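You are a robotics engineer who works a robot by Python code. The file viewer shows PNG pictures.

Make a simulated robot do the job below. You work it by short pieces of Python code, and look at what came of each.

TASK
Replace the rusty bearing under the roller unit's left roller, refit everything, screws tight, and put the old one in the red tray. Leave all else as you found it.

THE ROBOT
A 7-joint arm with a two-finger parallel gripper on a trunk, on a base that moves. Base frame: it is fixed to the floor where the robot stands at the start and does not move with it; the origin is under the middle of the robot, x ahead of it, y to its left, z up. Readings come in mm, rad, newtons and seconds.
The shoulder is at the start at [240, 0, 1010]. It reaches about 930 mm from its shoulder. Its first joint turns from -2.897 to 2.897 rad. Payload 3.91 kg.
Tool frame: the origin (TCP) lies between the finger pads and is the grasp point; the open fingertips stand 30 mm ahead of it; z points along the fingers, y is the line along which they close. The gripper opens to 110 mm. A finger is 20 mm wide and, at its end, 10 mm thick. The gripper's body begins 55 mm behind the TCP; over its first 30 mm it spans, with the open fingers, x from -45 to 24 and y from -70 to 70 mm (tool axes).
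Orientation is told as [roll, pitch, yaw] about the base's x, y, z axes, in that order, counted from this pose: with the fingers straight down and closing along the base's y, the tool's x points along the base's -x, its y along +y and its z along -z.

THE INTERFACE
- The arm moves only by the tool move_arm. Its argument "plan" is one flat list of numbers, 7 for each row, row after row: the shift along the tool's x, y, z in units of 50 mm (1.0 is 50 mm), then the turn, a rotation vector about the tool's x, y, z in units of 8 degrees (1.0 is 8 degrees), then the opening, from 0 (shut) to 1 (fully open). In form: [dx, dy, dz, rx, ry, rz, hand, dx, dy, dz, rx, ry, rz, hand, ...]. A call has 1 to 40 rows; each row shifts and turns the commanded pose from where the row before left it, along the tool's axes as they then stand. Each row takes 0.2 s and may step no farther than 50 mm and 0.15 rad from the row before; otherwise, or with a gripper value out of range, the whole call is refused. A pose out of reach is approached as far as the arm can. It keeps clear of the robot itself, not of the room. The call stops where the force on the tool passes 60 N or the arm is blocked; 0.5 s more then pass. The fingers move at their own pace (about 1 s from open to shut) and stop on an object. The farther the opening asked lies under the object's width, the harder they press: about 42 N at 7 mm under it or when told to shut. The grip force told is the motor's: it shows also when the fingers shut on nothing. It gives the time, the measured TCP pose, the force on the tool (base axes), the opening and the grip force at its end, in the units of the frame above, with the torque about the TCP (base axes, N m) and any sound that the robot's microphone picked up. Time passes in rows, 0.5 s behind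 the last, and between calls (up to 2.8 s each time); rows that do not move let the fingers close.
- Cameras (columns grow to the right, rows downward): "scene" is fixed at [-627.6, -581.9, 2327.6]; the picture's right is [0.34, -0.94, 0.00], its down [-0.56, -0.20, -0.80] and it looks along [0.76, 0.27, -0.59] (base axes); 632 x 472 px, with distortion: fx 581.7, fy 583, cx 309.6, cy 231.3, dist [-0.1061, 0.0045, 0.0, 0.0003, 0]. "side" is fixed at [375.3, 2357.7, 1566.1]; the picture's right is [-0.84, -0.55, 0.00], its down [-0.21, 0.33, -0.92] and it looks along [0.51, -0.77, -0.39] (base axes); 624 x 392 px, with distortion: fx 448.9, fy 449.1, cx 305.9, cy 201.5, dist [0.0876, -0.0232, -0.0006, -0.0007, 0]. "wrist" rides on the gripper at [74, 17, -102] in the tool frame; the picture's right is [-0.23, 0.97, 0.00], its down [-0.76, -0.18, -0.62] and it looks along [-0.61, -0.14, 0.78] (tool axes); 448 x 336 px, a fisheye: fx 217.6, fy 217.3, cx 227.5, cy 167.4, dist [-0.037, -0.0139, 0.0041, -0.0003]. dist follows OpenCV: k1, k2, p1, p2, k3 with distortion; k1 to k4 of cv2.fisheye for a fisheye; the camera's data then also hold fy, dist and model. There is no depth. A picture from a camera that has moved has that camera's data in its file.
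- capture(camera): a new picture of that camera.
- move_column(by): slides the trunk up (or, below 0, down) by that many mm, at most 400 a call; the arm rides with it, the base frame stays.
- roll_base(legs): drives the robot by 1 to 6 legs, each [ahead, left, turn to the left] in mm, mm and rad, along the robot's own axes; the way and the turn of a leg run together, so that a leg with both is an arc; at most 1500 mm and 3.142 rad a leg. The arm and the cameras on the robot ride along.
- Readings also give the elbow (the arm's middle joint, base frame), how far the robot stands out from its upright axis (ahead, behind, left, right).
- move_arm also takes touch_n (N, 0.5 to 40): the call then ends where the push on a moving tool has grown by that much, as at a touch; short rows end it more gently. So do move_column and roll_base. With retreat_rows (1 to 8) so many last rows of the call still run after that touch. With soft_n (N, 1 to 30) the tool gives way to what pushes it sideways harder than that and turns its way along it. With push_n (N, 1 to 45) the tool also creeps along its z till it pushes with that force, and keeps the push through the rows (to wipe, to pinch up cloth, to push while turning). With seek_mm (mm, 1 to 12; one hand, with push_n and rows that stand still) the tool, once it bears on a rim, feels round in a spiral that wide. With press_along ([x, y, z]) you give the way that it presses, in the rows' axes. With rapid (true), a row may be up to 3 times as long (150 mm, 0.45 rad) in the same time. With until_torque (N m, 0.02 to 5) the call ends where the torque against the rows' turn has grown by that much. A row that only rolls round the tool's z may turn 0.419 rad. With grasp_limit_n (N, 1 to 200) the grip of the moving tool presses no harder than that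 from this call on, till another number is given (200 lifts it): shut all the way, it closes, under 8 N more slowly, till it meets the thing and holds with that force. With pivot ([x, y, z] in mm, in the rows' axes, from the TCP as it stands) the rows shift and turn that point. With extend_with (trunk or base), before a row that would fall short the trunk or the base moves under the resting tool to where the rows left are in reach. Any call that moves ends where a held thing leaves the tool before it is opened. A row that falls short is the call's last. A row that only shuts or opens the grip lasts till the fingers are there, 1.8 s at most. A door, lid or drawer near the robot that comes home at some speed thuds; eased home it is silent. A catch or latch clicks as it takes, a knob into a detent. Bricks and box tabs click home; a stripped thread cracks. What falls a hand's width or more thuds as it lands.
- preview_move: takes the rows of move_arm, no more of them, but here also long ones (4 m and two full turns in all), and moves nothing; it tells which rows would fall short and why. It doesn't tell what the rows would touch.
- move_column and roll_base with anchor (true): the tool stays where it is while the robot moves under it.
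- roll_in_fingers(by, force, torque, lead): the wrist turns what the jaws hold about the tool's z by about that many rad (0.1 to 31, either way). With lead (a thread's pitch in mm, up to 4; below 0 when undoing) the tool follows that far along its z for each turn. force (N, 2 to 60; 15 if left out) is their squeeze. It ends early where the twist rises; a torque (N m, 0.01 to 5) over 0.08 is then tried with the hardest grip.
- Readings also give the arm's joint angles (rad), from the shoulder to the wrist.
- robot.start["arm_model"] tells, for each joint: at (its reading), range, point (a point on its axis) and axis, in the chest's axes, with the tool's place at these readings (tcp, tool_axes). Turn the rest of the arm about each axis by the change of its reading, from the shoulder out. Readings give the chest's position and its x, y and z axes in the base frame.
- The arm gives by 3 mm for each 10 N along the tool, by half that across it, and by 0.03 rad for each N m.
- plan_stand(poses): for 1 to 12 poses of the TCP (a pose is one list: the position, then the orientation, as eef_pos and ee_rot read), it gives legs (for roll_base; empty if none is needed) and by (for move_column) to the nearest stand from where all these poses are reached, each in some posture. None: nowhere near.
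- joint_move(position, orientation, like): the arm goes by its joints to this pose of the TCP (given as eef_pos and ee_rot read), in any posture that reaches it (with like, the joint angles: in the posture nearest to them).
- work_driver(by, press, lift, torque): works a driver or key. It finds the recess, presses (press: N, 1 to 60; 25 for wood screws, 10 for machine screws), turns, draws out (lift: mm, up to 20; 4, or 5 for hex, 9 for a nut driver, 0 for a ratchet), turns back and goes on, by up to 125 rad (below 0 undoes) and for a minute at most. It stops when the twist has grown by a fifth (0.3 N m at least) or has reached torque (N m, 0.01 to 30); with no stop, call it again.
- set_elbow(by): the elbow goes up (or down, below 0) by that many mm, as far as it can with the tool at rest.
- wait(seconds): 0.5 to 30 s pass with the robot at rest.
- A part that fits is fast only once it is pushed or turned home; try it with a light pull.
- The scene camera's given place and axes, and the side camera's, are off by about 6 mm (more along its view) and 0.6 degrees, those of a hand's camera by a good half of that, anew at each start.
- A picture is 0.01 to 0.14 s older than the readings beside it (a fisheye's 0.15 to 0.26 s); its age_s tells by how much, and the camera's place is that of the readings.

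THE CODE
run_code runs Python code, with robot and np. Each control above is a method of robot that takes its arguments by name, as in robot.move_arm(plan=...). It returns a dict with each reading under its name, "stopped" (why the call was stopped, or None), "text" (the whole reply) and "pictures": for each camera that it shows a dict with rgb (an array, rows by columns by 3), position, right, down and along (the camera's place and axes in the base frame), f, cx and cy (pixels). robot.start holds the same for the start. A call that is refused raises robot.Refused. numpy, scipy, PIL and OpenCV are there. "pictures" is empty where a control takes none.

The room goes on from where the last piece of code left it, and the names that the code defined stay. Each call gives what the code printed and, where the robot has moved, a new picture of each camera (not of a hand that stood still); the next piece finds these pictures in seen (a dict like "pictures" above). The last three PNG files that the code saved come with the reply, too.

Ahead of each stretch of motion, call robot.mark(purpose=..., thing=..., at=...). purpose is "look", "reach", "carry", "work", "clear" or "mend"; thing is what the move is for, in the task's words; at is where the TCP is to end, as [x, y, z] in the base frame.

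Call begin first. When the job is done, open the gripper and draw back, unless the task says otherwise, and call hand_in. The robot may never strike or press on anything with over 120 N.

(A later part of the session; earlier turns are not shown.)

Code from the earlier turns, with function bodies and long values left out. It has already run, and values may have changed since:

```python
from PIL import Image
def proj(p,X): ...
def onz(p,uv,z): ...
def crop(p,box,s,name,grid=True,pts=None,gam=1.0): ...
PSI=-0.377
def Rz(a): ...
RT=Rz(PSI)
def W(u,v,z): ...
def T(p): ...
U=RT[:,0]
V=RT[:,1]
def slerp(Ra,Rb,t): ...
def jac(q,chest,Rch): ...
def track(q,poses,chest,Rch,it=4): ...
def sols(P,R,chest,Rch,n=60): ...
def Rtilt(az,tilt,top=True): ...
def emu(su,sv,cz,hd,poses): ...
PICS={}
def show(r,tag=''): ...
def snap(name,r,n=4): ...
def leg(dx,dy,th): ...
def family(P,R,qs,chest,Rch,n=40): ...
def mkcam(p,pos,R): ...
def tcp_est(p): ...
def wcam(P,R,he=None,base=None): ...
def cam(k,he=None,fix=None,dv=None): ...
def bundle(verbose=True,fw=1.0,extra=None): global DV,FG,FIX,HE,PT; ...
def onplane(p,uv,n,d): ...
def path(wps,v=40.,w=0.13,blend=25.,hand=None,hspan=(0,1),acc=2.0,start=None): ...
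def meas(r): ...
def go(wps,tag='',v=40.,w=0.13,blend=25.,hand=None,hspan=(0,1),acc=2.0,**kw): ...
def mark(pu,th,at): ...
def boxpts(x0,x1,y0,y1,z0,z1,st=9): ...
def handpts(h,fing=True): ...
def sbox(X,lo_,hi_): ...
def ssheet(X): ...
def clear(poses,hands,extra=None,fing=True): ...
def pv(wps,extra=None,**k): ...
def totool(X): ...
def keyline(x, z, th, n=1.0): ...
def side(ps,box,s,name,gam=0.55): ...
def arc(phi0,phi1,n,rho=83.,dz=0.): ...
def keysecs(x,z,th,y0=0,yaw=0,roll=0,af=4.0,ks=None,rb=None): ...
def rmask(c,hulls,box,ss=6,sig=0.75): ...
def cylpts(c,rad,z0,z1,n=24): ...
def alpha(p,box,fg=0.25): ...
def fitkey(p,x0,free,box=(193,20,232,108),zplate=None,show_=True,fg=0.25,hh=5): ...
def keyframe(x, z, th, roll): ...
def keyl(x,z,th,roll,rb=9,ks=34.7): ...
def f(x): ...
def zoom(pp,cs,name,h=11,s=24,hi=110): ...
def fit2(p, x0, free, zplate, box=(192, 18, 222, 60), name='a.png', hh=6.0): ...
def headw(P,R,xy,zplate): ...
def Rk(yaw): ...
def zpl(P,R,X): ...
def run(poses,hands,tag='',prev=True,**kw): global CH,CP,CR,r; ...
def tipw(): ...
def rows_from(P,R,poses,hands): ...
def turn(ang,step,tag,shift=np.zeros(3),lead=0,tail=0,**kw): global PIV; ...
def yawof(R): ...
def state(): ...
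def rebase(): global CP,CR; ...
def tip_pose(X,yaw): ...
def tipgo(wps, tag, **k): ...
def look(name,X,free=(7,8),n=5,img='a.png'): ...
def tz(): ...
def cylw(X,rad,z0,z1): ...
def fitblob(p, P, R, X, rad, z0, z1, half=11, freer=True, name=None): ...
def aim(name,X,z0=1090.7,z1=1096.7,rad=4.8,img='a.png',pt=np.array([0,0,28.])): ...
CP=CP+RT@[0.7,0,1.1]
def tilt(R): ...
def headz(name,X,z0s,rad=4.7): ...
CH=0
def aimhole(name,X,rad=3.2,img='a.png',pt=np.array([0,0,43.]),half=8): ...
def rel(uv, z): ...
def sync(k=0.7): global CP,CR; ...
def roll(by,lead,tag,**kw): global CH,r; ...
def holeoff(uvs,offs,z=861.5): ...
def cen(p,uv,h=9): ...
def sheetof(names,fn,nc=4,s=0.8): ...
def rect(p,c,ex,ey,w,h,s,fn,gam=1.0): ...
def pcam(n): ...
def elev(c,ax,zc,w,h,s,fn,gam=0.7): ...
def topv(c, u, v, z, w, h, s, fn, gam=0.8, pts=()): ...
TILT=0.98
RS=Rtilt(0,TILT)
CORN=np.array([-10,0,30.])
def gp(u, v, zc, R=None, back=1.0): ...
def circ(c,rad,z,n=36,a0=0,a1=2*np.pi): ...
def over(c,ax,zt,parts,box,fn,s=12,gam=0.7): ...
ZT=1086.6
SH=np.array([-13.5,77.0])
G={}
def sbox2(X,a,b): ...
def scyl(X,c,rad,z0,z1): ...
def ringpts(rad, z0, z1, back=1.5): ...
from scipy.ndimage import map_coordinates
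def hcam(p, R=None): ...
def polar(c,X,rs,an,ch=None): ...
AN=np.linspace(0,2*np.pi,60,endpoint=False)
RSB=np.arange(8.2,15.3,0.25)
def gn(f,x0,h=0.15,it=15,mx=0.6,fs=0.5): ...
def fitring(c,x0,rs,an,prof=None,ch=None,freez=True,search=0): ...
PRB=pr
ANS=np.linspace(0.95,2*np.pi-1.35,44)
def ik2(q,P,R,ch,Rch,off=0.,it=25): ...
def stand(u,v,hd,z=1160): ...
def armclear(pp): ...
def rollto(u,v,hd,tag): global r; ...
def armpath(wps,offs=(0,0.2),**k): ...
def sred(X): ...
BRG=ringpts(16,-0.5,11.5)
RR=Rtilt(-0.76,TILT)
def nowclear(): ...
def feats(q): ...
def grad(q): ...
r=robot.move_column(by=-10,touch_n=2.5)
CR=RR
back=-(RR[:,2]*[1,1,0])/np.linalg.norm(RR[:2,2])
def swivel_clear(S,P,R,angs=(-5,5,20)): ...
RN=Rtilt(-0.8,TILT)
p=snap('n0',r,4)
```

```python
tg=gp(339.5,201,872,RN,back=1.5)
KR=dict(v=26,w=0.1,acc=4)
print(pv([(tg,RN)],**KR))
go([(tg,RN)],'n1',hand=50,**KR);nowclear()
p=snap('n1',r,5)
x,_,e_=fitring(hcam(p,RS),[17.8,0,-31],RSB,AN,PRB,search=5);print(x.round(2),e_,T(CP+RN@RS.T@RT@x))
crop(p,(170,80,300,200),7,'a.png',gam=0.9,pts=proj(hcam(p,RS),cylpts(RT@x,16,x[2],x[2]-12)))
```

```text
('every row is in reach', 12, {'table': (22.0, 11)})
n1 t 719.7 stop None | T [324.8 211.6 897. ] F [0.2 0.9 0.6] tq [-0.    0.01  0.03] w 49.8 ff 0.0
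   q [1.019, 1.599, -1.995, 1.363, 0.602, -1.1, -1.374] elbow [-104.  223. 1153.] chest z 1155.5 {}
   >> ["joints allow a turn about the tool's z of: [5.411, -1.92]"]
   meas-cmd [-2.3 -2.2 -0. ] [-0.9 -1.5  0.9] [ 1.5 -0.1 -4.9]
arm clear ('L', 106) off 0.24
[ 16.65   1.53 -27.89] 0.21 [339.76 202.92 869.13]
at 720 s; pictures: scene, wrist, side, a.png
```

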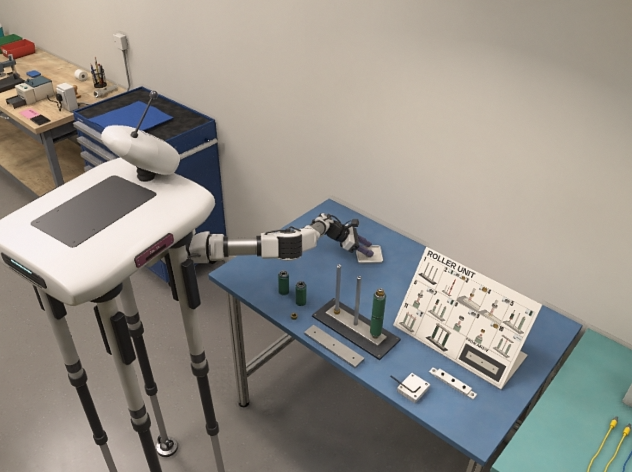

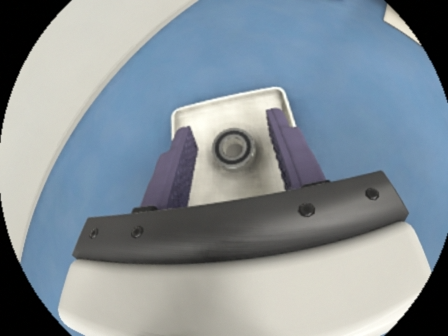

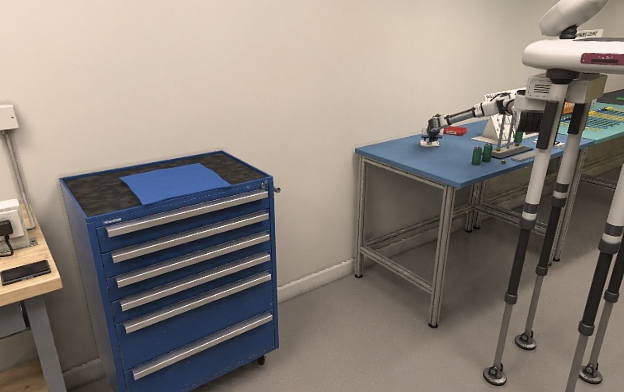

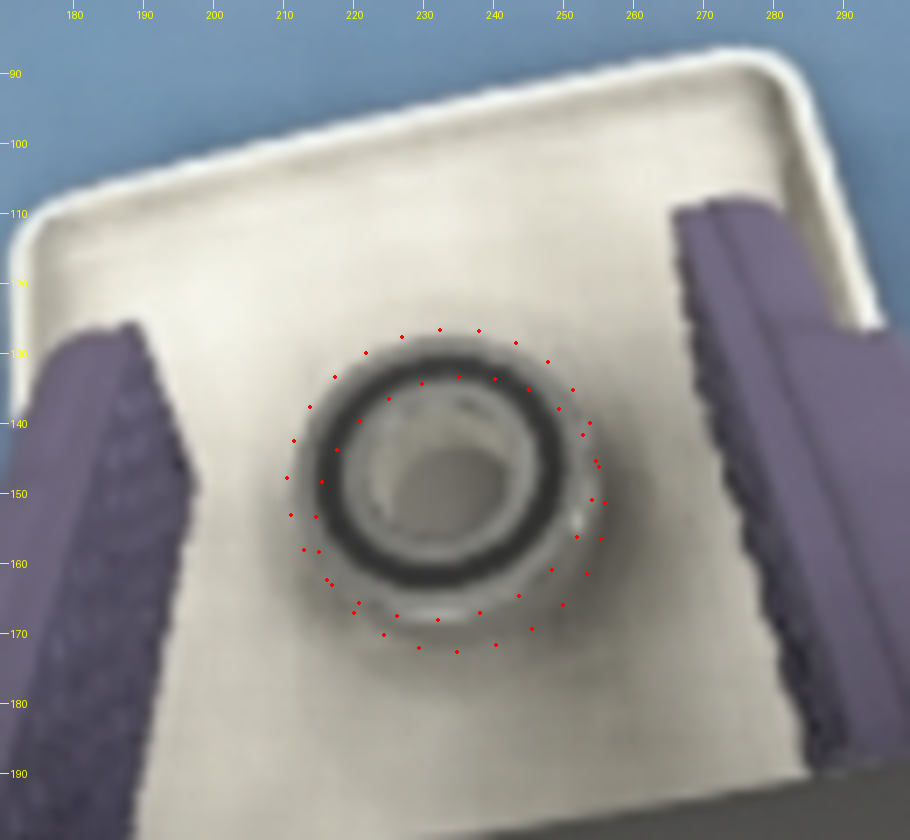

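```python
x=fitring(hcam(p,RS),[17.8,1.5,-30.3],RSB,AN,PRB,freez=False)[0];print(x.round(2))
d=RN@RS.T@RT@np.array([x[0]-17.5,x[1]-0.1,-15.0])
go([(CP+d,RN)],'n2',v=3.2,acc=2,hand=42,touch_n=3)
p=snap('n2',r,5)
x=fitring(hcam(p,RS),[17.8,0,-15.3],RSB,AN,PRB,search=2,freez=False)[0];print(x.round(2),fitring(hcam(p,RS),x,RSB,AN,PRB)[0].round(2),T(CP+CR@CORN))
```

```text
[ 17.69   1.81 -30.3 ]
n2 t 722.0 stop None | T [325.9 214.5 882.5] F [ 0.4 -0.1 -0.2] tq [ 0.01 -0.01 -0.03] w 42.7 ff 0.1
   q [1.005, 1.573, -2.004, 1.337, 0.583, -1.091, -1.363] elbow [-102.  223. 1142.] chest z 1155.6 {}
   >> ["joints allow a turn about the tool's z of: [5.411, -1.92]"]
   meas-cmd [-2.5 -0.3  0.5] [-0.4 -1.1  1.8] [ 1.5 -0.1 -2.9]
[ 17.73  -1.43 -15.3 ] [ 16.74  -1.64 -13.24] [341.9  200.98 857.  ]
at 722 s; pictures: scene, wrist, side
```

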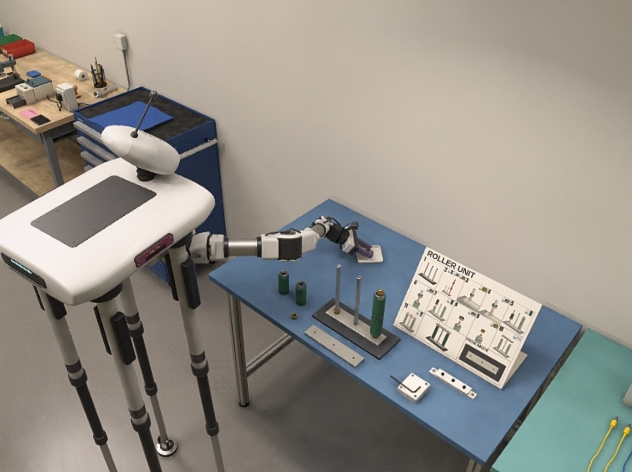

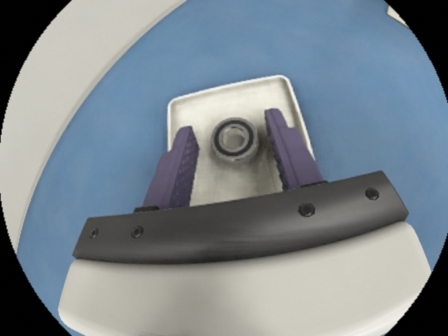

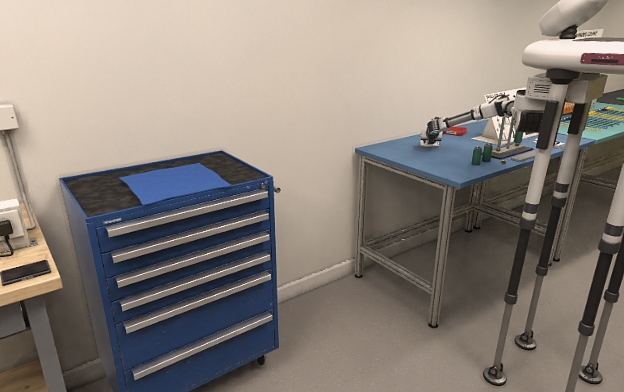

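```python
P1=CP+RN@RS.T@RT@np.array([0,-0.7,-1.1])
run([(P1,CR)]*2,[36,0],'n3');
if r['finger_force']<30: run([(P1,CR)],[0],'n3b')
p=snap('n3',r,5)
print(fitring(hcam(p,RS),[17.8,0,-13],RSB,AN,PRB,search=2)[::2]);crop(p,(180,90,290,190),8,'a.png',gam=0.9)
```

```text
n3 t 722.7 stop None | T [326.4 213.3 881.2] F [-0.8  0.7  1.5] tq [ 0.01  0.   -0.04] w 29.3 ff 41.8
   q [1.007, 1.571, -2.005, 1.342, 0.579, -1.093, -1.361] elbow [-102.  224. 1140.] chest z 1155.6 {}
   >> ["joints allow a turn about the tool's z of: [5.411, -1.92]"]
   meas-cmd [-1.5 -1.   0.3] [-1.1  0.1  1.3] [ 1.5 -0.1 -2.9]
(array([ 16.52,  -0.45, -11.91]), np.float64(0.31))
at 723 s; pictures: scene, wrist, side, a.png
```

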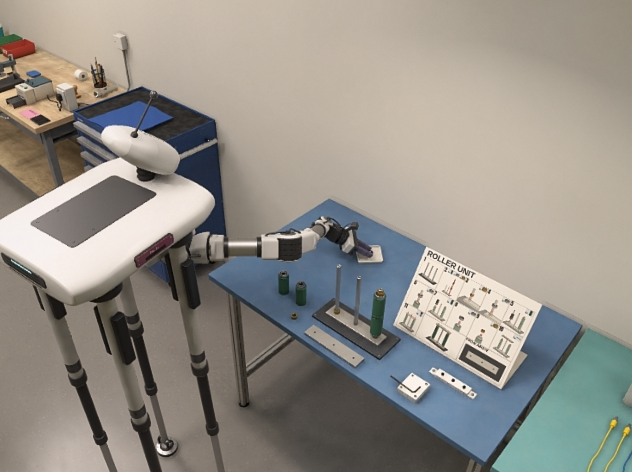

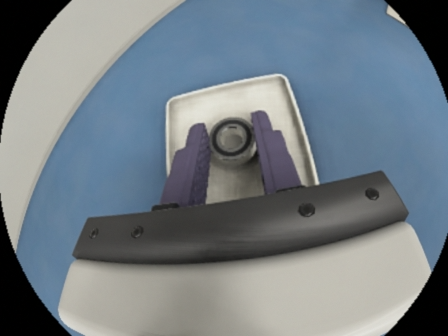

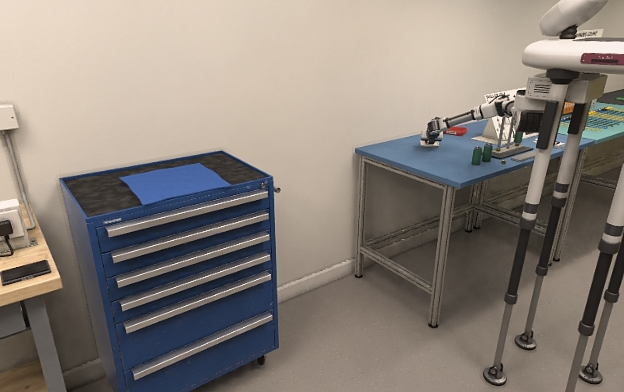

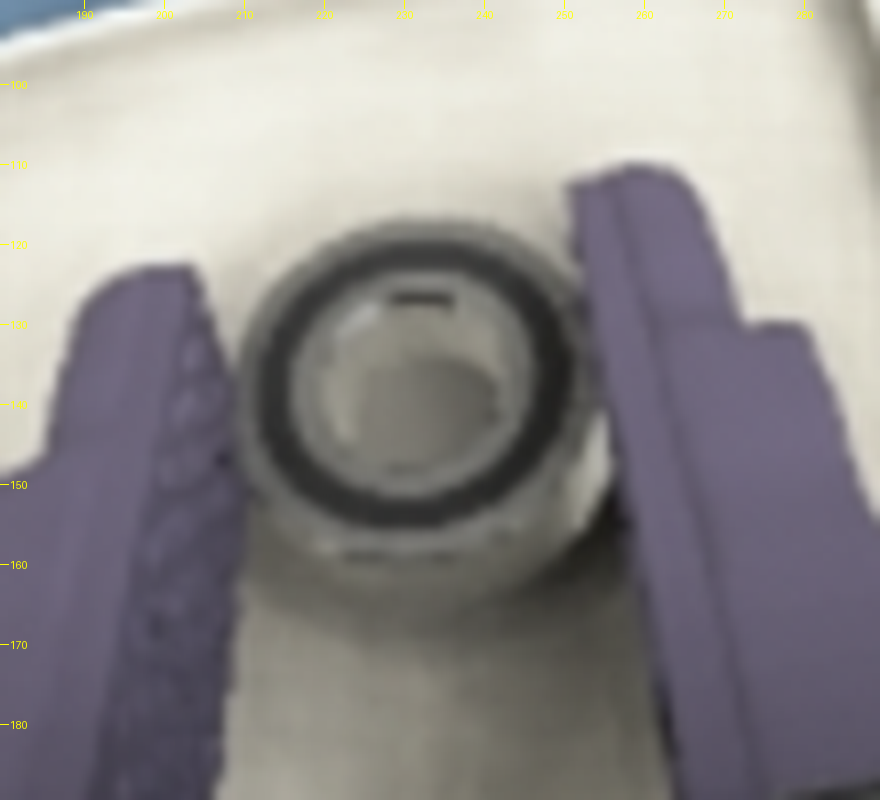

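```python
R3=Rtilt(-0.3,TILT)
mark('carry','new bearing',gp(*SH,885))
wps=[(CP+[0,0,70],RN),(W(300,290,1170),R3)]
KC=dict(v=24,w=0.08,blend=40,acc=5)
print(pv(wps,BRG,**KC))
go(wps,'n4',**KC);nowclear()
p=snap('n4',r,5)
x=fitring(hcam(p,RS),[17,0,-12],RSB,AN,PRB,search=2)[0];print(x.round(2))
a=np.hstack([rect(hcam(p,RS),RT@x,-V,-U,44,44,12,None),rect(hcam(PICS['y2'],RS),RT@np.array([17.78,-0.3,-10.39]),-V,-U,44,44,12,None)]);Image.fromarray(a).save('a.png')
```

```text
('every row is in reach', 18, {'table': (7.7, 0)})
n4 t 726.7 stop None | T [ 299.7  290.8 1170.2] F [ 0.5 -0.4 -0.2] tq [-0.02 -0.02  0.03] w 29.3 ff 42.0
   q [1.283, 1.906, -1.536, 1.684, 1.065, -0.993, -2.023] elbow [-188.  184. 1274.] chest z 1155.1 {}
   >> ["joints allow a turn about the tool's z of: [6.283, -0.873]"]
   meas-cmd [-0.3  0.8  0.2] [-0.7  0.9 -0.3] [-2.   4.8 -4.6]
arm clear ('L', 202) off -0.0
[ 16.38  -0.45 -11.67]
at 727 s; pictures: scene, wrist, side, a.png
```

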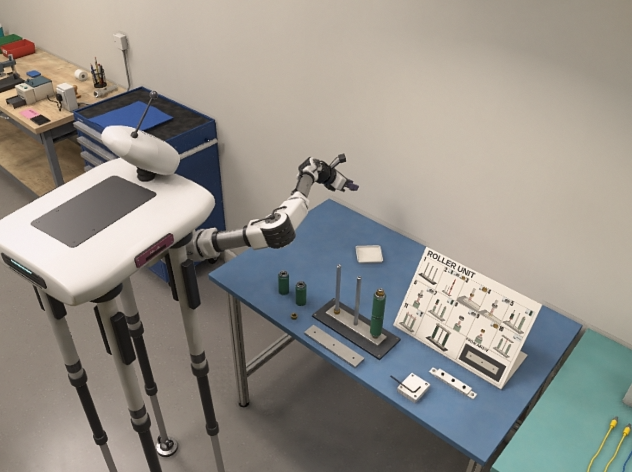

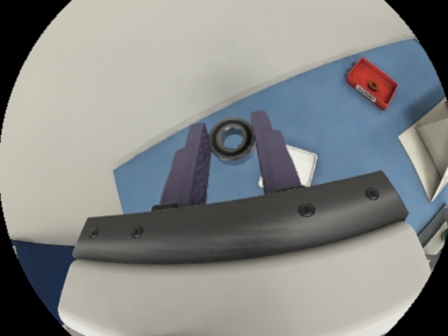

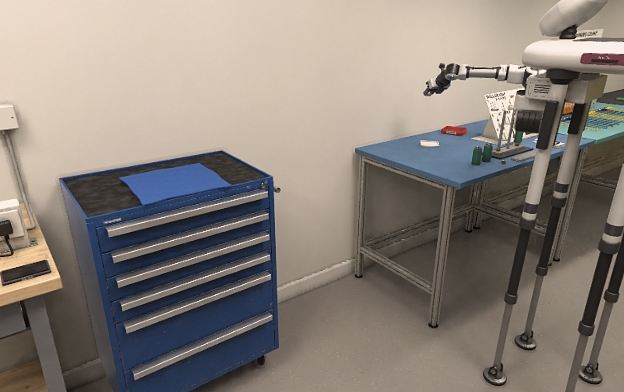

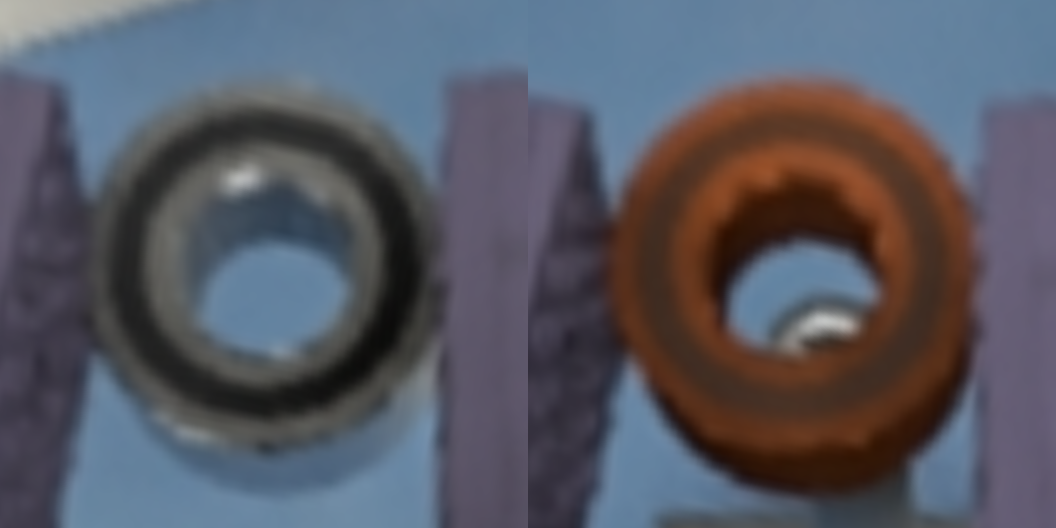

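```python
rollto(-785,226,0.146,'n5');nowclear()
def rollto(u,v,hd,tag,**kw):
    global r
    x,y,h=r['robot x, y, heading'];d=Rz(-h)@(W(u,v,0)-[x,y,0]);lg=leg(d[0],d[1],PSI+hd-h);print('leg',np.round(lg,3))
    r=robot.roll_base(legs=[lg],**kw);show(r,tag);x,y,h=r['robot x, y, heading'];print('base',T([x,y,0]).round(1),round(h-PSI,3),r['stands out']);rebase()
rollto(-789,3,-0.309,'n6',anchor=True);nowclear()
p=snap('n6',r,5);print(fitring(hcam(p,RS),[17,0,-12],RSB,AN,PRB,search=2)[0].round(2))
```

```text
leg [-212.4  -186.57    0.  ]
n5 t 728.9 stop None | T [ 113.    75.2 1169.4] F [-0.   0.6  0.5] tq [-0.01  0.04  0.02] w 29.3 ff 42.0
   q [1.285, 1.906, -1.536, 1.684, 1.063, -0.993, -2.021] elbow [-368.  -33. 1272.] chest z 1154.5 {}
base [-783.2  225.1    0. ] 0.139 [905.0, 340.0, 340.0, 388.0]
arm clear ('L', 146) off 0.0
leg [  13.15 -223.66   -0.45]
n6 t 733.9 stop None | T [ 113.8   88.5 1169.5] F [ 0.3 -0.2 -0.2] tq [-0.05  0.    0.01] w 29.3 ff 41.4
   q [0.133, 1.96, -1.635, 1.552, 0.99, -1.403, -1.627] elbow [-238. -165. 1291.] chest z 1155.8 {}
base [-789.4   12.8    0. ] -0.294 [871.0, 340.0, 395.0, 340.0]
arm clear ('L', 150) off 0.03
[ 16.74  -0.37 -12.3 ]
at 734 s; pictures: scene, wrist, side
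```

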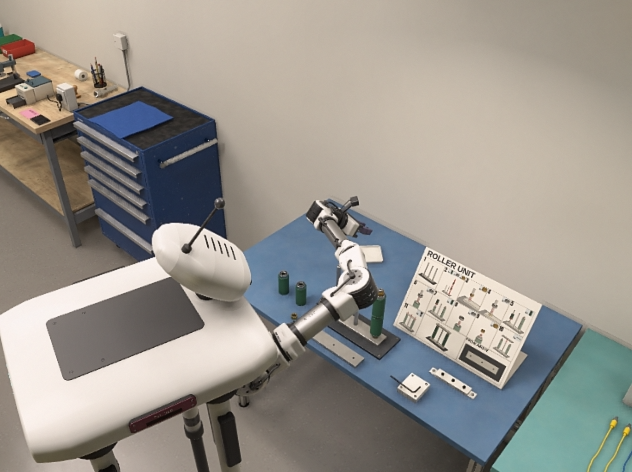

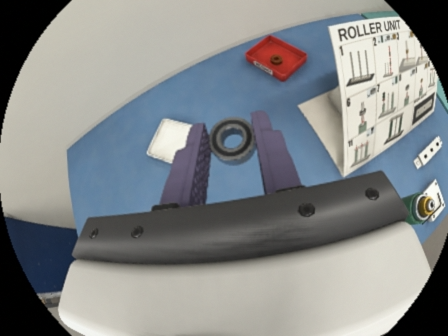

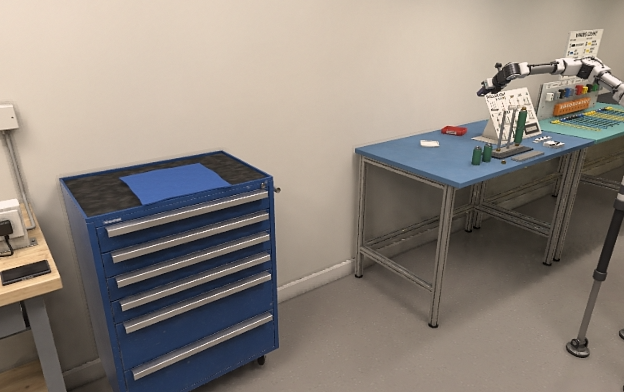

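```python
wps=[(W(-25,77.5,1160),RS),(W(-30.5,77.2,1122),RS)]
KC=dict(v=16,w=0.06,blend=28,acc=5)
print(pv(wps,BRG,**KC))
go(wps,'n7',**KC)
p=snap('n7',r,6);c=pcam('n7')
xb=fitring(hcam(p,RS),[17,0,-12],RSB,AN,PRB,search=2)[0];print(xb.round(2))
crop(p,(180,90,290,200),8,'a.png',gam=0.7,pts=proj(c,np.r_[circ(SH,6,ZT),circ(SH,3,ZT)]))
crop(p,(320,100,430,160),10,'b.png',gam=0.7,pts=proj(c,np.r_[circ((-13.6,-7.8),3,ZT),circ((-13.9,-92.8),3,ZT)]))
```

```text
('every row is in reach', 16, {'M': (62.2, 15), 'L': (10.0, 15)})
n7 t 737.4 stop None | T [ -29.4   77.  1121.9] F [ 0.6  0.8 -0.8] tq [-0.02  0.   -0.01] w 29.3 ff 42.0
   q [0.466, 1.805, -1.461, 2.192, 0.841, -1.431, -1.607] elbow [-281. -277. 1246.] chest z 1155.9 {}
   >> ["joints allow a turn about the tool's z of: [6.283, -1.571]"]
   meas-cmd [ 1.1 -0.2 -0.1] [ 0.7 -0.2 -1.2] [-1.7 -5.   2.9]
[ 16.88  -0.32 -12.5 ]
at 737 s; pictures: scene, wrist, side, a.png, b.png
```

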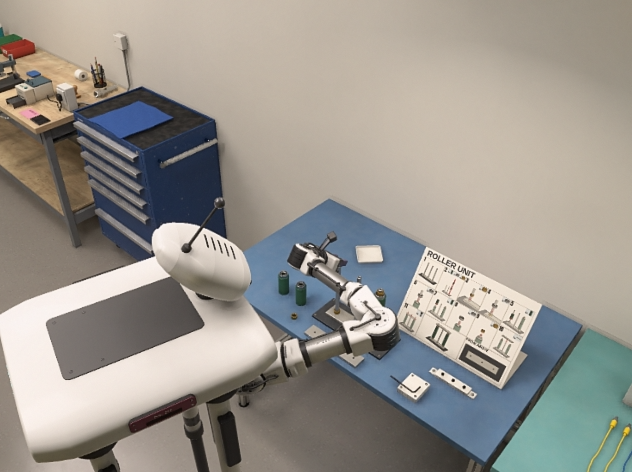

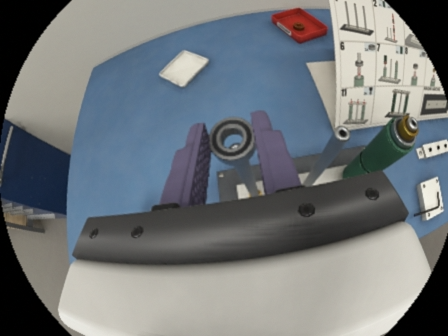

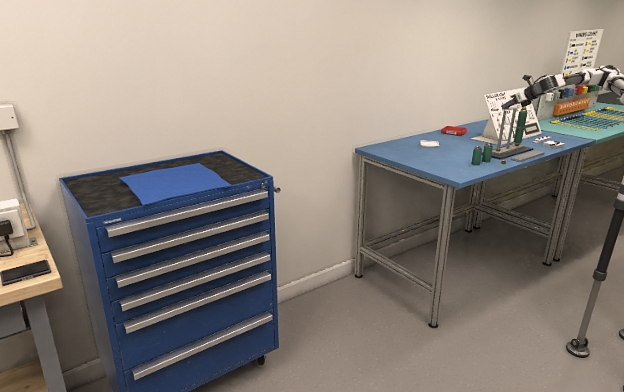

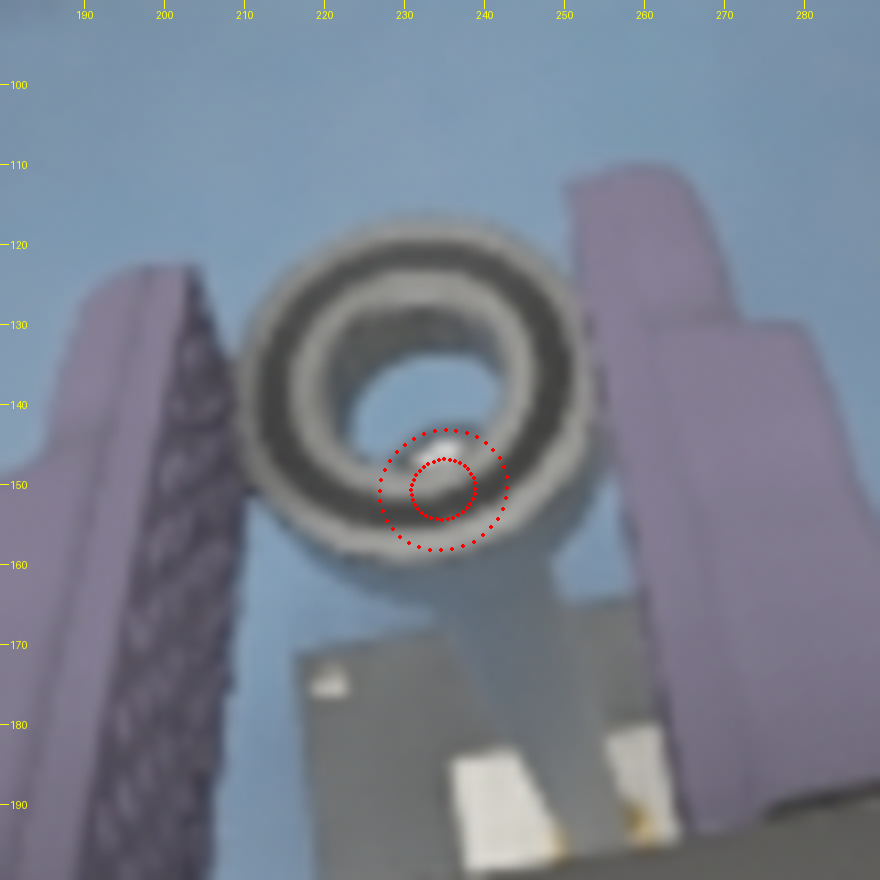

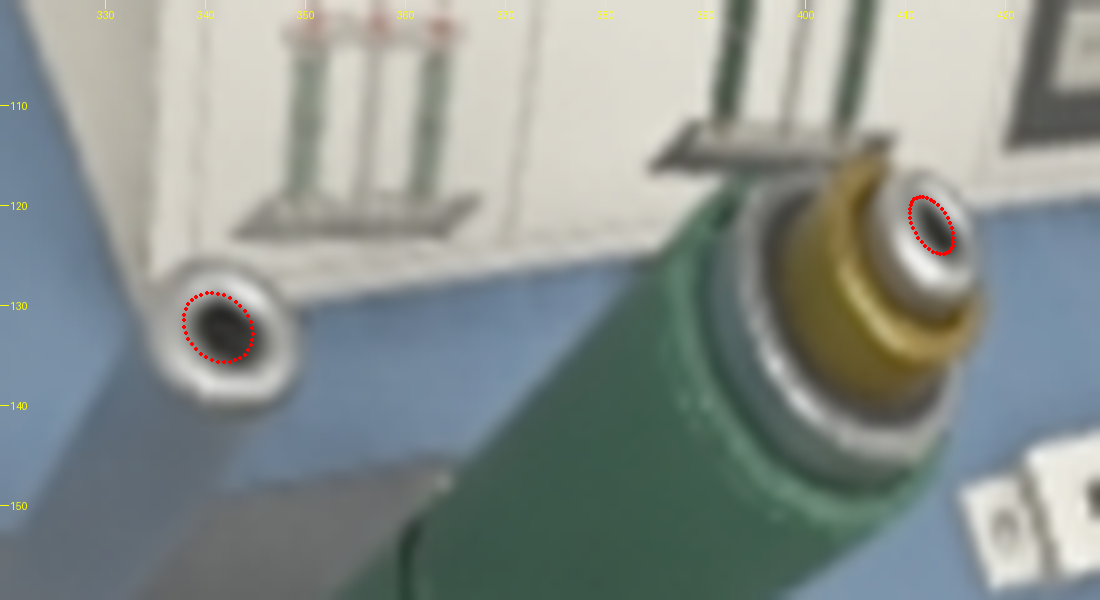

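```python
def darkc(p,uv,rad=4.0):
    g=p['rgb'].astype(float).mean(2);uv=np.array(uv,float)
    from scipy.ndimage import gaussian_filter as gf
    gs=gf(g,1.0)-gf(g,3.5);x0,y0=np.round(uv).astype(int);w=gs[y0-5:y0+6,x0-5:x0+6];k=np.unravel_index(w.argmin(),w.shape);uv=np.array([x0-5+k[1],y0-5+k[0]],float)
    for it in range(4):
        yy,xx=np.mgrid[-rad:rad+.01:0.25,-rad:rad+.01:0.25];v=map_coordinates(g,[uv[1]+yy,uv[0]+xx],order=3);m=np.hypot(xx,yy)<=rad
        th=v[m].min()+0.45*(np.percentile(v[m],90)-v[m].min());w=np.clip(th-v,0,None)*m
        uv=uv+[(w*xx).sum()/w.sum(),(w*yy).sum()/w.sum()]
    return uv
SHF={'L':(-13.5,77.0),'M':(-13.6,-7.8),'R':(-13.9,-92.8)}
def tops(nm,keys='MR',pr=True):
    p=PICS[nm];c=pcam(nm);P=tcp_est(p);out={}
    for k in keys:
        uv=darkc(p,proj(c,W(*SHF[k],ZT))[0],{'L':5.5,'M':4.5,'R':3.2}[k]);out[k]=uv
    ch=hcam(p,RS);dz=ZT-P[2]
    X={k:onz(ch,out[k],dz)@RT for k in out}
    if pr: print(nm,'dz',round(dz,1),{k:(out[k].round(1).tolist(),X[k][:2].round(2).tolist()) for k in X},'MR',round(np.linalg.norm(X['M']-X['R']),2))
    return X
for nm in('u1','u2'): tops(nm,'LMR')
for nm in('u3','v2','x2','y2','n7'): tops(nm)
```

```text
u1 dz -8.9 {'L': ([230.6, 134.3], [16.98, -0.81]), 'M': ([352.9, 114.0], [16.83, -85.4]), 'R': ([426.4, 107.1], [16.4, -170.38])} MR 84.98
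u2 dz -9.7 {'L': ([230.7, 133.4], [18.0, -0.84]), 'M': ([352.6, 113.2], [17.89, -85.91]), 'R': ([426.0, 106.3], [17.56, -171.27])} MR 85.35
u3 dz -31.7 {'M': ([346.5, 127.5], [17.46, -87.99]), 'R': ([416.9, 118.0], [17.11, -173.95])} MR 85.96
v2 dz -52.7 {'M': ([338.5, 141.7], [14.7, -86.17]), 'R': ([407.3, 130.3], [14.17, -172.16])} MR 85.99
x2 dz -52.6 {'M': ([335.5, 141.9], [14.9, -83.21]), 'R': ([404.9, 130.3], [14.5, -168.34])} MR 85.12
y2 dz -33.1 {'M': ([343.5, 126.9], [18.96, -86.21]), 'R': ([414.4, 117.7], [18.34, -171.62])} MR 85.41
n7 dz -35.4 {'M': ([342.3, 132.8], [15.14, -84.42]), 'R': ([413.3, 122.7], [14.42, -169.04])} MR 84.62
at 737 s; pictures: none, as the robot has not moved
```

```python
def shaftL(nm):
    X=tops(nm,pr=False);C=hcam(PICS[nm],RS)['position']@RT;s=85.3/np.linalg.norm(X['M']-X['R']);s=1+0.8*(s-1)
    M=C+(X['M']-C)*s;d=(X['M']-X['R']);d/=np.linalg.norm(d);return M+np.array([85*d[0]*0.5-0.05,85,0])
for nm in('u1','u2','u3','v2','x2','y2','n7'): print(nm,shaftL(nm).round(2))
BAX=fitring(hcam(p,RS),[17,0,-13.8],RSB,AN,PRB,freez=False)[0];print(BAX)
e=shaftL('n7')-BAX;e[2]=-8.3;print(e)
go([(CP+RT@e,RS)],'n8',v=2.6,acc=1.5,touch_n=4)
p=snap('n8',r,6);L_=shaftL('n8');print(L_.round(2),(L_-BAX).round(2))
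ch_=hcam(p,RS);crop(p,(200,110,265,175),14,'a.png',gam=0.7,pts=proj(ch_,np.r_[cylpts(RT@L_,3,L_[2],L_[2]),cylpts(RT@L_,6,L_[2],L_[2])]))
```

```text
u1 [17.18 -0.61 -9.3 ]
u2 [17.98 -0.88 -9.62]
u3 [ 17.21  -2.54 -30.8 ]
v2 [ 14.53  -0.71 -51.67]
x2 [ 15.14   1.67 -52.86]
y2 [ 19.15  -1.14 -32.94]
n7 [ 15.84   0.13 -36.36]
[ 17.5   -0.18 -13.8 ]
[-1.65  0.31 -8.3 ]
n8 t 738.7 stop None | T [ -32.4   76.2 1113.7] F [0.  0.2 0.1] tq [-0.01  0.01  0.02] w 29.3 ff 41.3
   q [0.468, 1.796, -1.475, 2.204, 0.822, -1.435, -1.593] elbow [-284. -277. 1237.] chest z 1155.9 {}
   >> ["joints allow a turn about the tool's z of: [6.283, -1.571]"]
   meas-cmd [-0.3 -1.3  0. ] [ 0.4 -1.9  0.2] [-1.7 -4.  -0.1]
[ 17.6   -0.04 -29.02] [  0.11   0.14 -15.22]
at 739 s; pictures: scene, wrist, side, a.png
```

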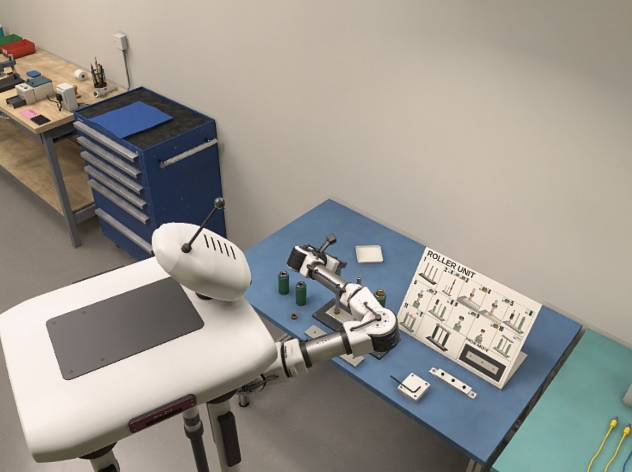

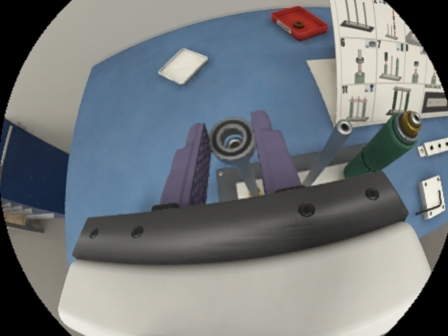

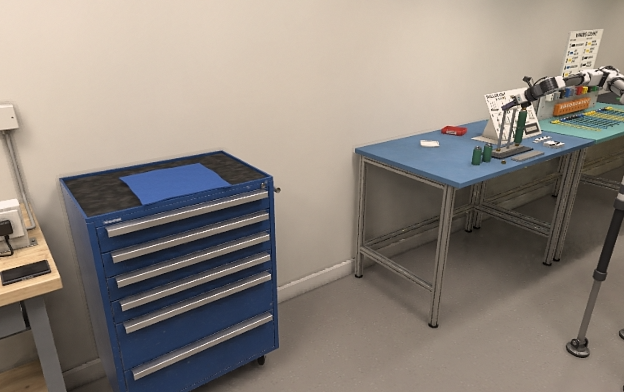

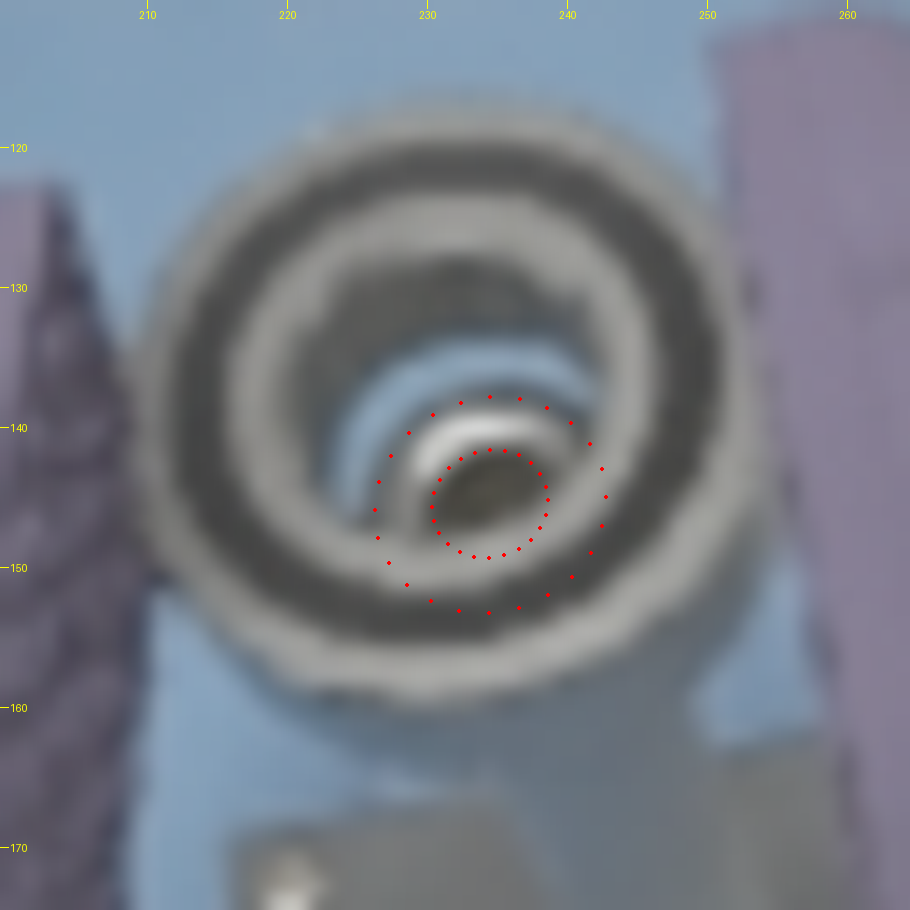

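```python
def slide(z_end,tag,de=(0,0),slow=(1.5,2,2,2.5,3,4),v=6.0,fin=(4,2.5),**kw):
    D=CP[2]-z_end;rest=D-sum(slow)-sum(fin);n=int(np.ceil(rest/v));st=np.r_[slow,[rest/n]*n,fin];s=np.cumsum(st)
    P0=CP.copy();return run([(P0+RT@np.array([de[0]*max(0,x-15)/(D-15),de[1]*max(0,x-15)/(D-15),-x]),CR) for x in s],[CH]*len(s),tag,**kw)
mark('work','new bearing',gp(*SH,886))
slide(916,'n9',de=(1.2,0),v=6.2,touch_n=10)
p=snap('n9',r,5);print(fitring(hcam(p,RS),BAX,RSB,ANS,PRB,freez=False)[0].round(2));crop(p,(180,90,290,200),8,'a.png',gam=0.7)
```

```text
n9 t 747.7 stop None | T [-30.8  76.9 917.4] F [-0.1  0.3 -0.8] tq [-0.04  0.04 -0.01] w 29.3 ff 41.6
   q [0.401, 1.541, -1.909, 2.159, 0.34, -1.363, -1.393] elbow [-264. -267. 1131.] chest z 1153.9 {}
   >> ["joints allow a turn about the tool's z of: [5.76, -2.269]"]
   meas-cmd [ 0.2 -0.6  1.4] [-0.9  1.   1. ] [-1.1 -1.   3.7]
[ 17.35  -0.17 -13.8 ]
at 748 s; pictures: scene, wrist, side, a.png
```

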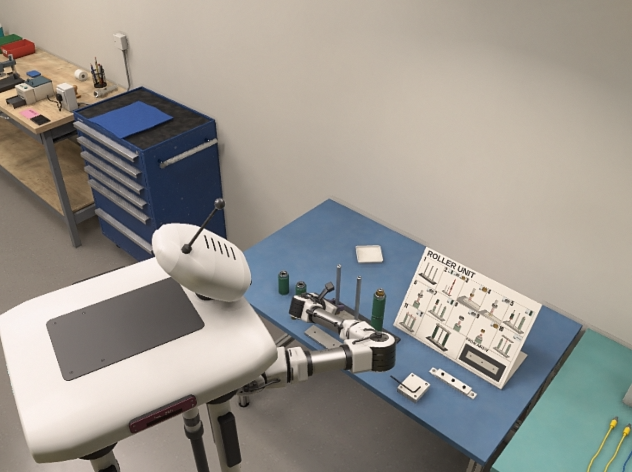

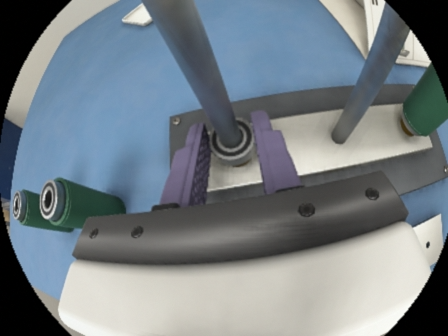

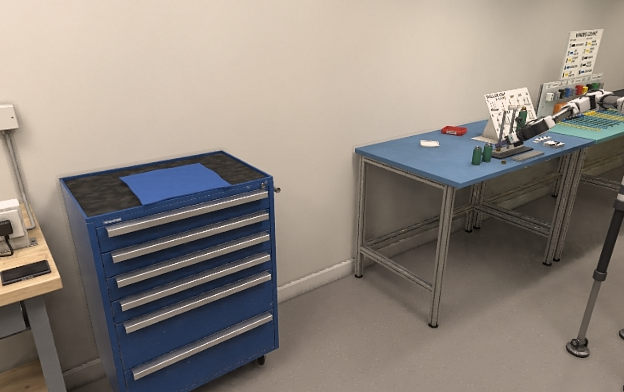

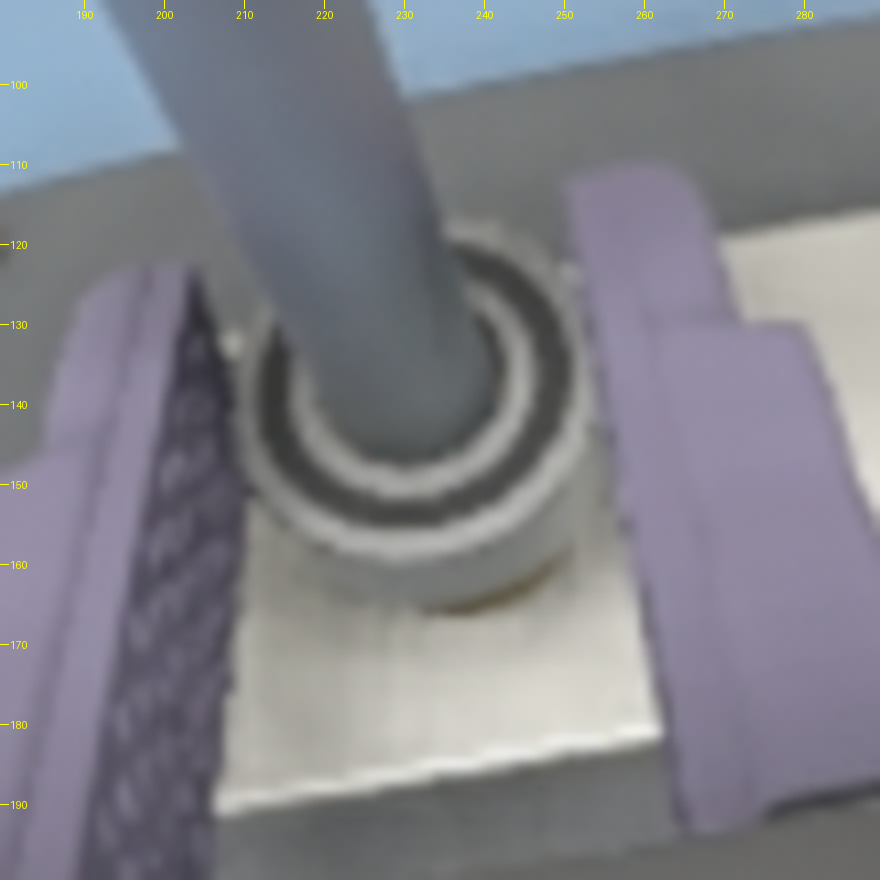

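```python
go([(CP+[0,0,-10],CR)],'n10',v=1.4,acc=1,touch_n=5)
p=snap('n10',r,5);print(fitring(hcam(p,RS),BAX,RSB,ANS,PRB)[0].round(2),T(tcp_est(p)),T(G['old_pick'][1]));crop(p,(180,90,290,200),8,'a.png',gam=0.7)
```

```text
n10 t 749.8 stop stopped in row 8: the force on the tool changed by as much as was asked; the commanded pose now lies on the row's line, as far along as the tool got | T [-31.6  75.7 911.5] F [-0.3  0.1 -0.4] tq [-0.03 -0.01  0.02] w 29.3 ff 42.4
   q [0.4, 1.531, -1.92, 2.152, 0.326, -1.361, -1.389] elbow [-262. -263. 1127.] chest z 1153.8 {}
   >> ["joints allow a turn about the tool's z of: [5.76, -2.269]", "stopped in row 8: the force on the tool changed by as much as was asked; the commanded pose now lies on the row's line, as far along as the tool got"]
   meas-cmd [-0.6 -1.8  0.2] [-0.7  0.3 -0.2] [-1.1 -1.   3.7]
[ 17.1   -0.25 -13.13] [-31.51  76.26 911.68] [-32.7   76.38 909.6 ]
at 750 s; pictures: scene, wrist, side, a.png
```

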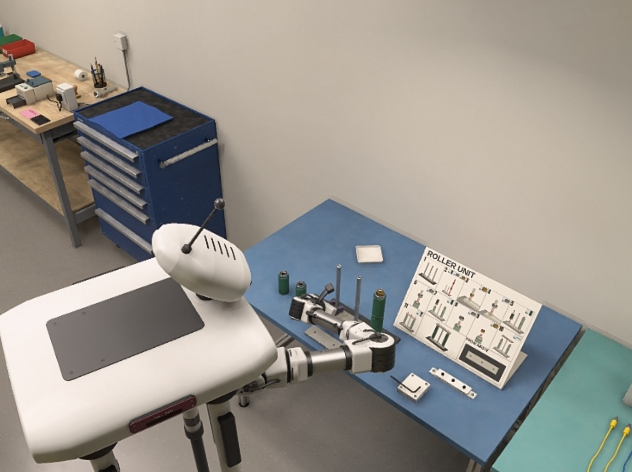

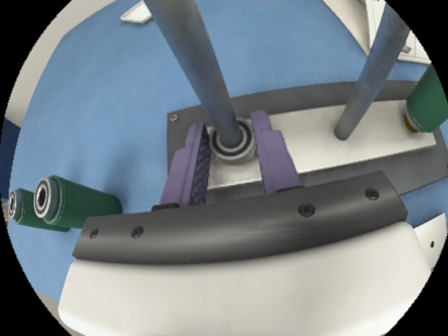

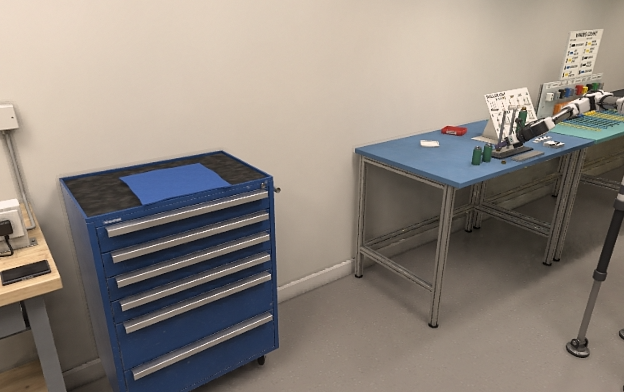

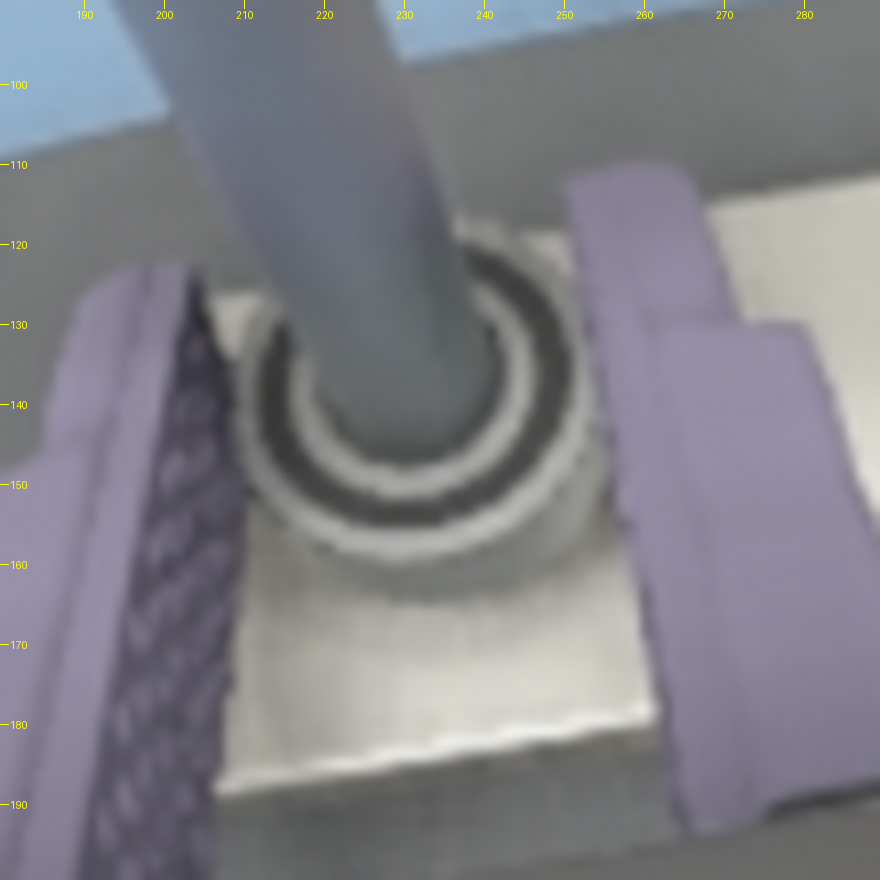

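```python
mark('clear','new bearing',CP)
run([(CP,CR)],[46],'n11');p=snap('n11',r,4);print(fitring(hcam(p,RS),BAX,RSB,ANS,PRB)[0].round(2))
LTOP=896
tg=G['r2_park'][0]+RT@np.array([0,-0.3,0.3])
wps=[(CP+RT@np.array([-62,0,8]),RS),(tg+RT@np.array([-62,0,16]),RS),(tg+RT@np.array([-30,0,2]),RS),(tg,RS)]
KR=dict(v=22,w=0.12,blend=22,acc=4.5,hand=58,hspan=(0.15,0.6))
print(pv(wps,**KR))
mark('reach','lower roller',tg)
go(wps,'o0',**KR)
p=snap('o0',r,5);print(fitring(hcam(p,RS),[13,0,47],RSB,AN,PRB,search=4)[::2])
```

```text
n11 t 750.6 stop None | T [-29.8  76.3 911.9] F [-0.2  0.1  0.2] tq [-0.04 -0.01  0.01] w 46.4 ff 0.1
   q [0.4, 1.532, -1.92, 2.149, 0.328, -1.358, -1.391] elbow [-263. -265. 1127.] chest z 1153.9 {}
   meanF [-1.    0.06  0.25]
   >> ["joints allow a turn about the tool's z of: [5.76, -2.269]"]
   meas-cmd [ 1.2 -1.2  0.6] [ 0.4 -0.1 -0.3] [-1.1 -1.   3.7]
[ 16.16   0.06 -13.69]
('every row is in reach', 17, {'table': (18.5, 16), 'base': (16.5, 0), 'M': (41.9, 0), 'L': (6.5, 0), 'plate': (36.8, 8), 'sp': (26.8, 16), 'r1': (22.0, 16), 'r2': (8.7, 14)})
o0 t 754.3 stop None | T [-58.3 220.2 892.2] F [ 0.  -0.3  0.3] tq [-0.02 -0.01 -0.01] w 58.2 ff 0.1
   q [0.007, 1.4, -1.854, 1.967, 0.333, -1.588, -1.333] elbow [-212. -133. 1085.] chest z 1153.9 {}
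   >> ["joints allow a turn about the tool's z of: [5.411, -2.269]"]
   meas-cmd [ 0.1  0.5 -1.3] [-0.5  0.3 -1.4] [-2.2 -4.  -2.9]
(array([14.67, -0.05, 47.05]), np.float64(0.16))
at 754 s; pictures: scene, wrist, side
```

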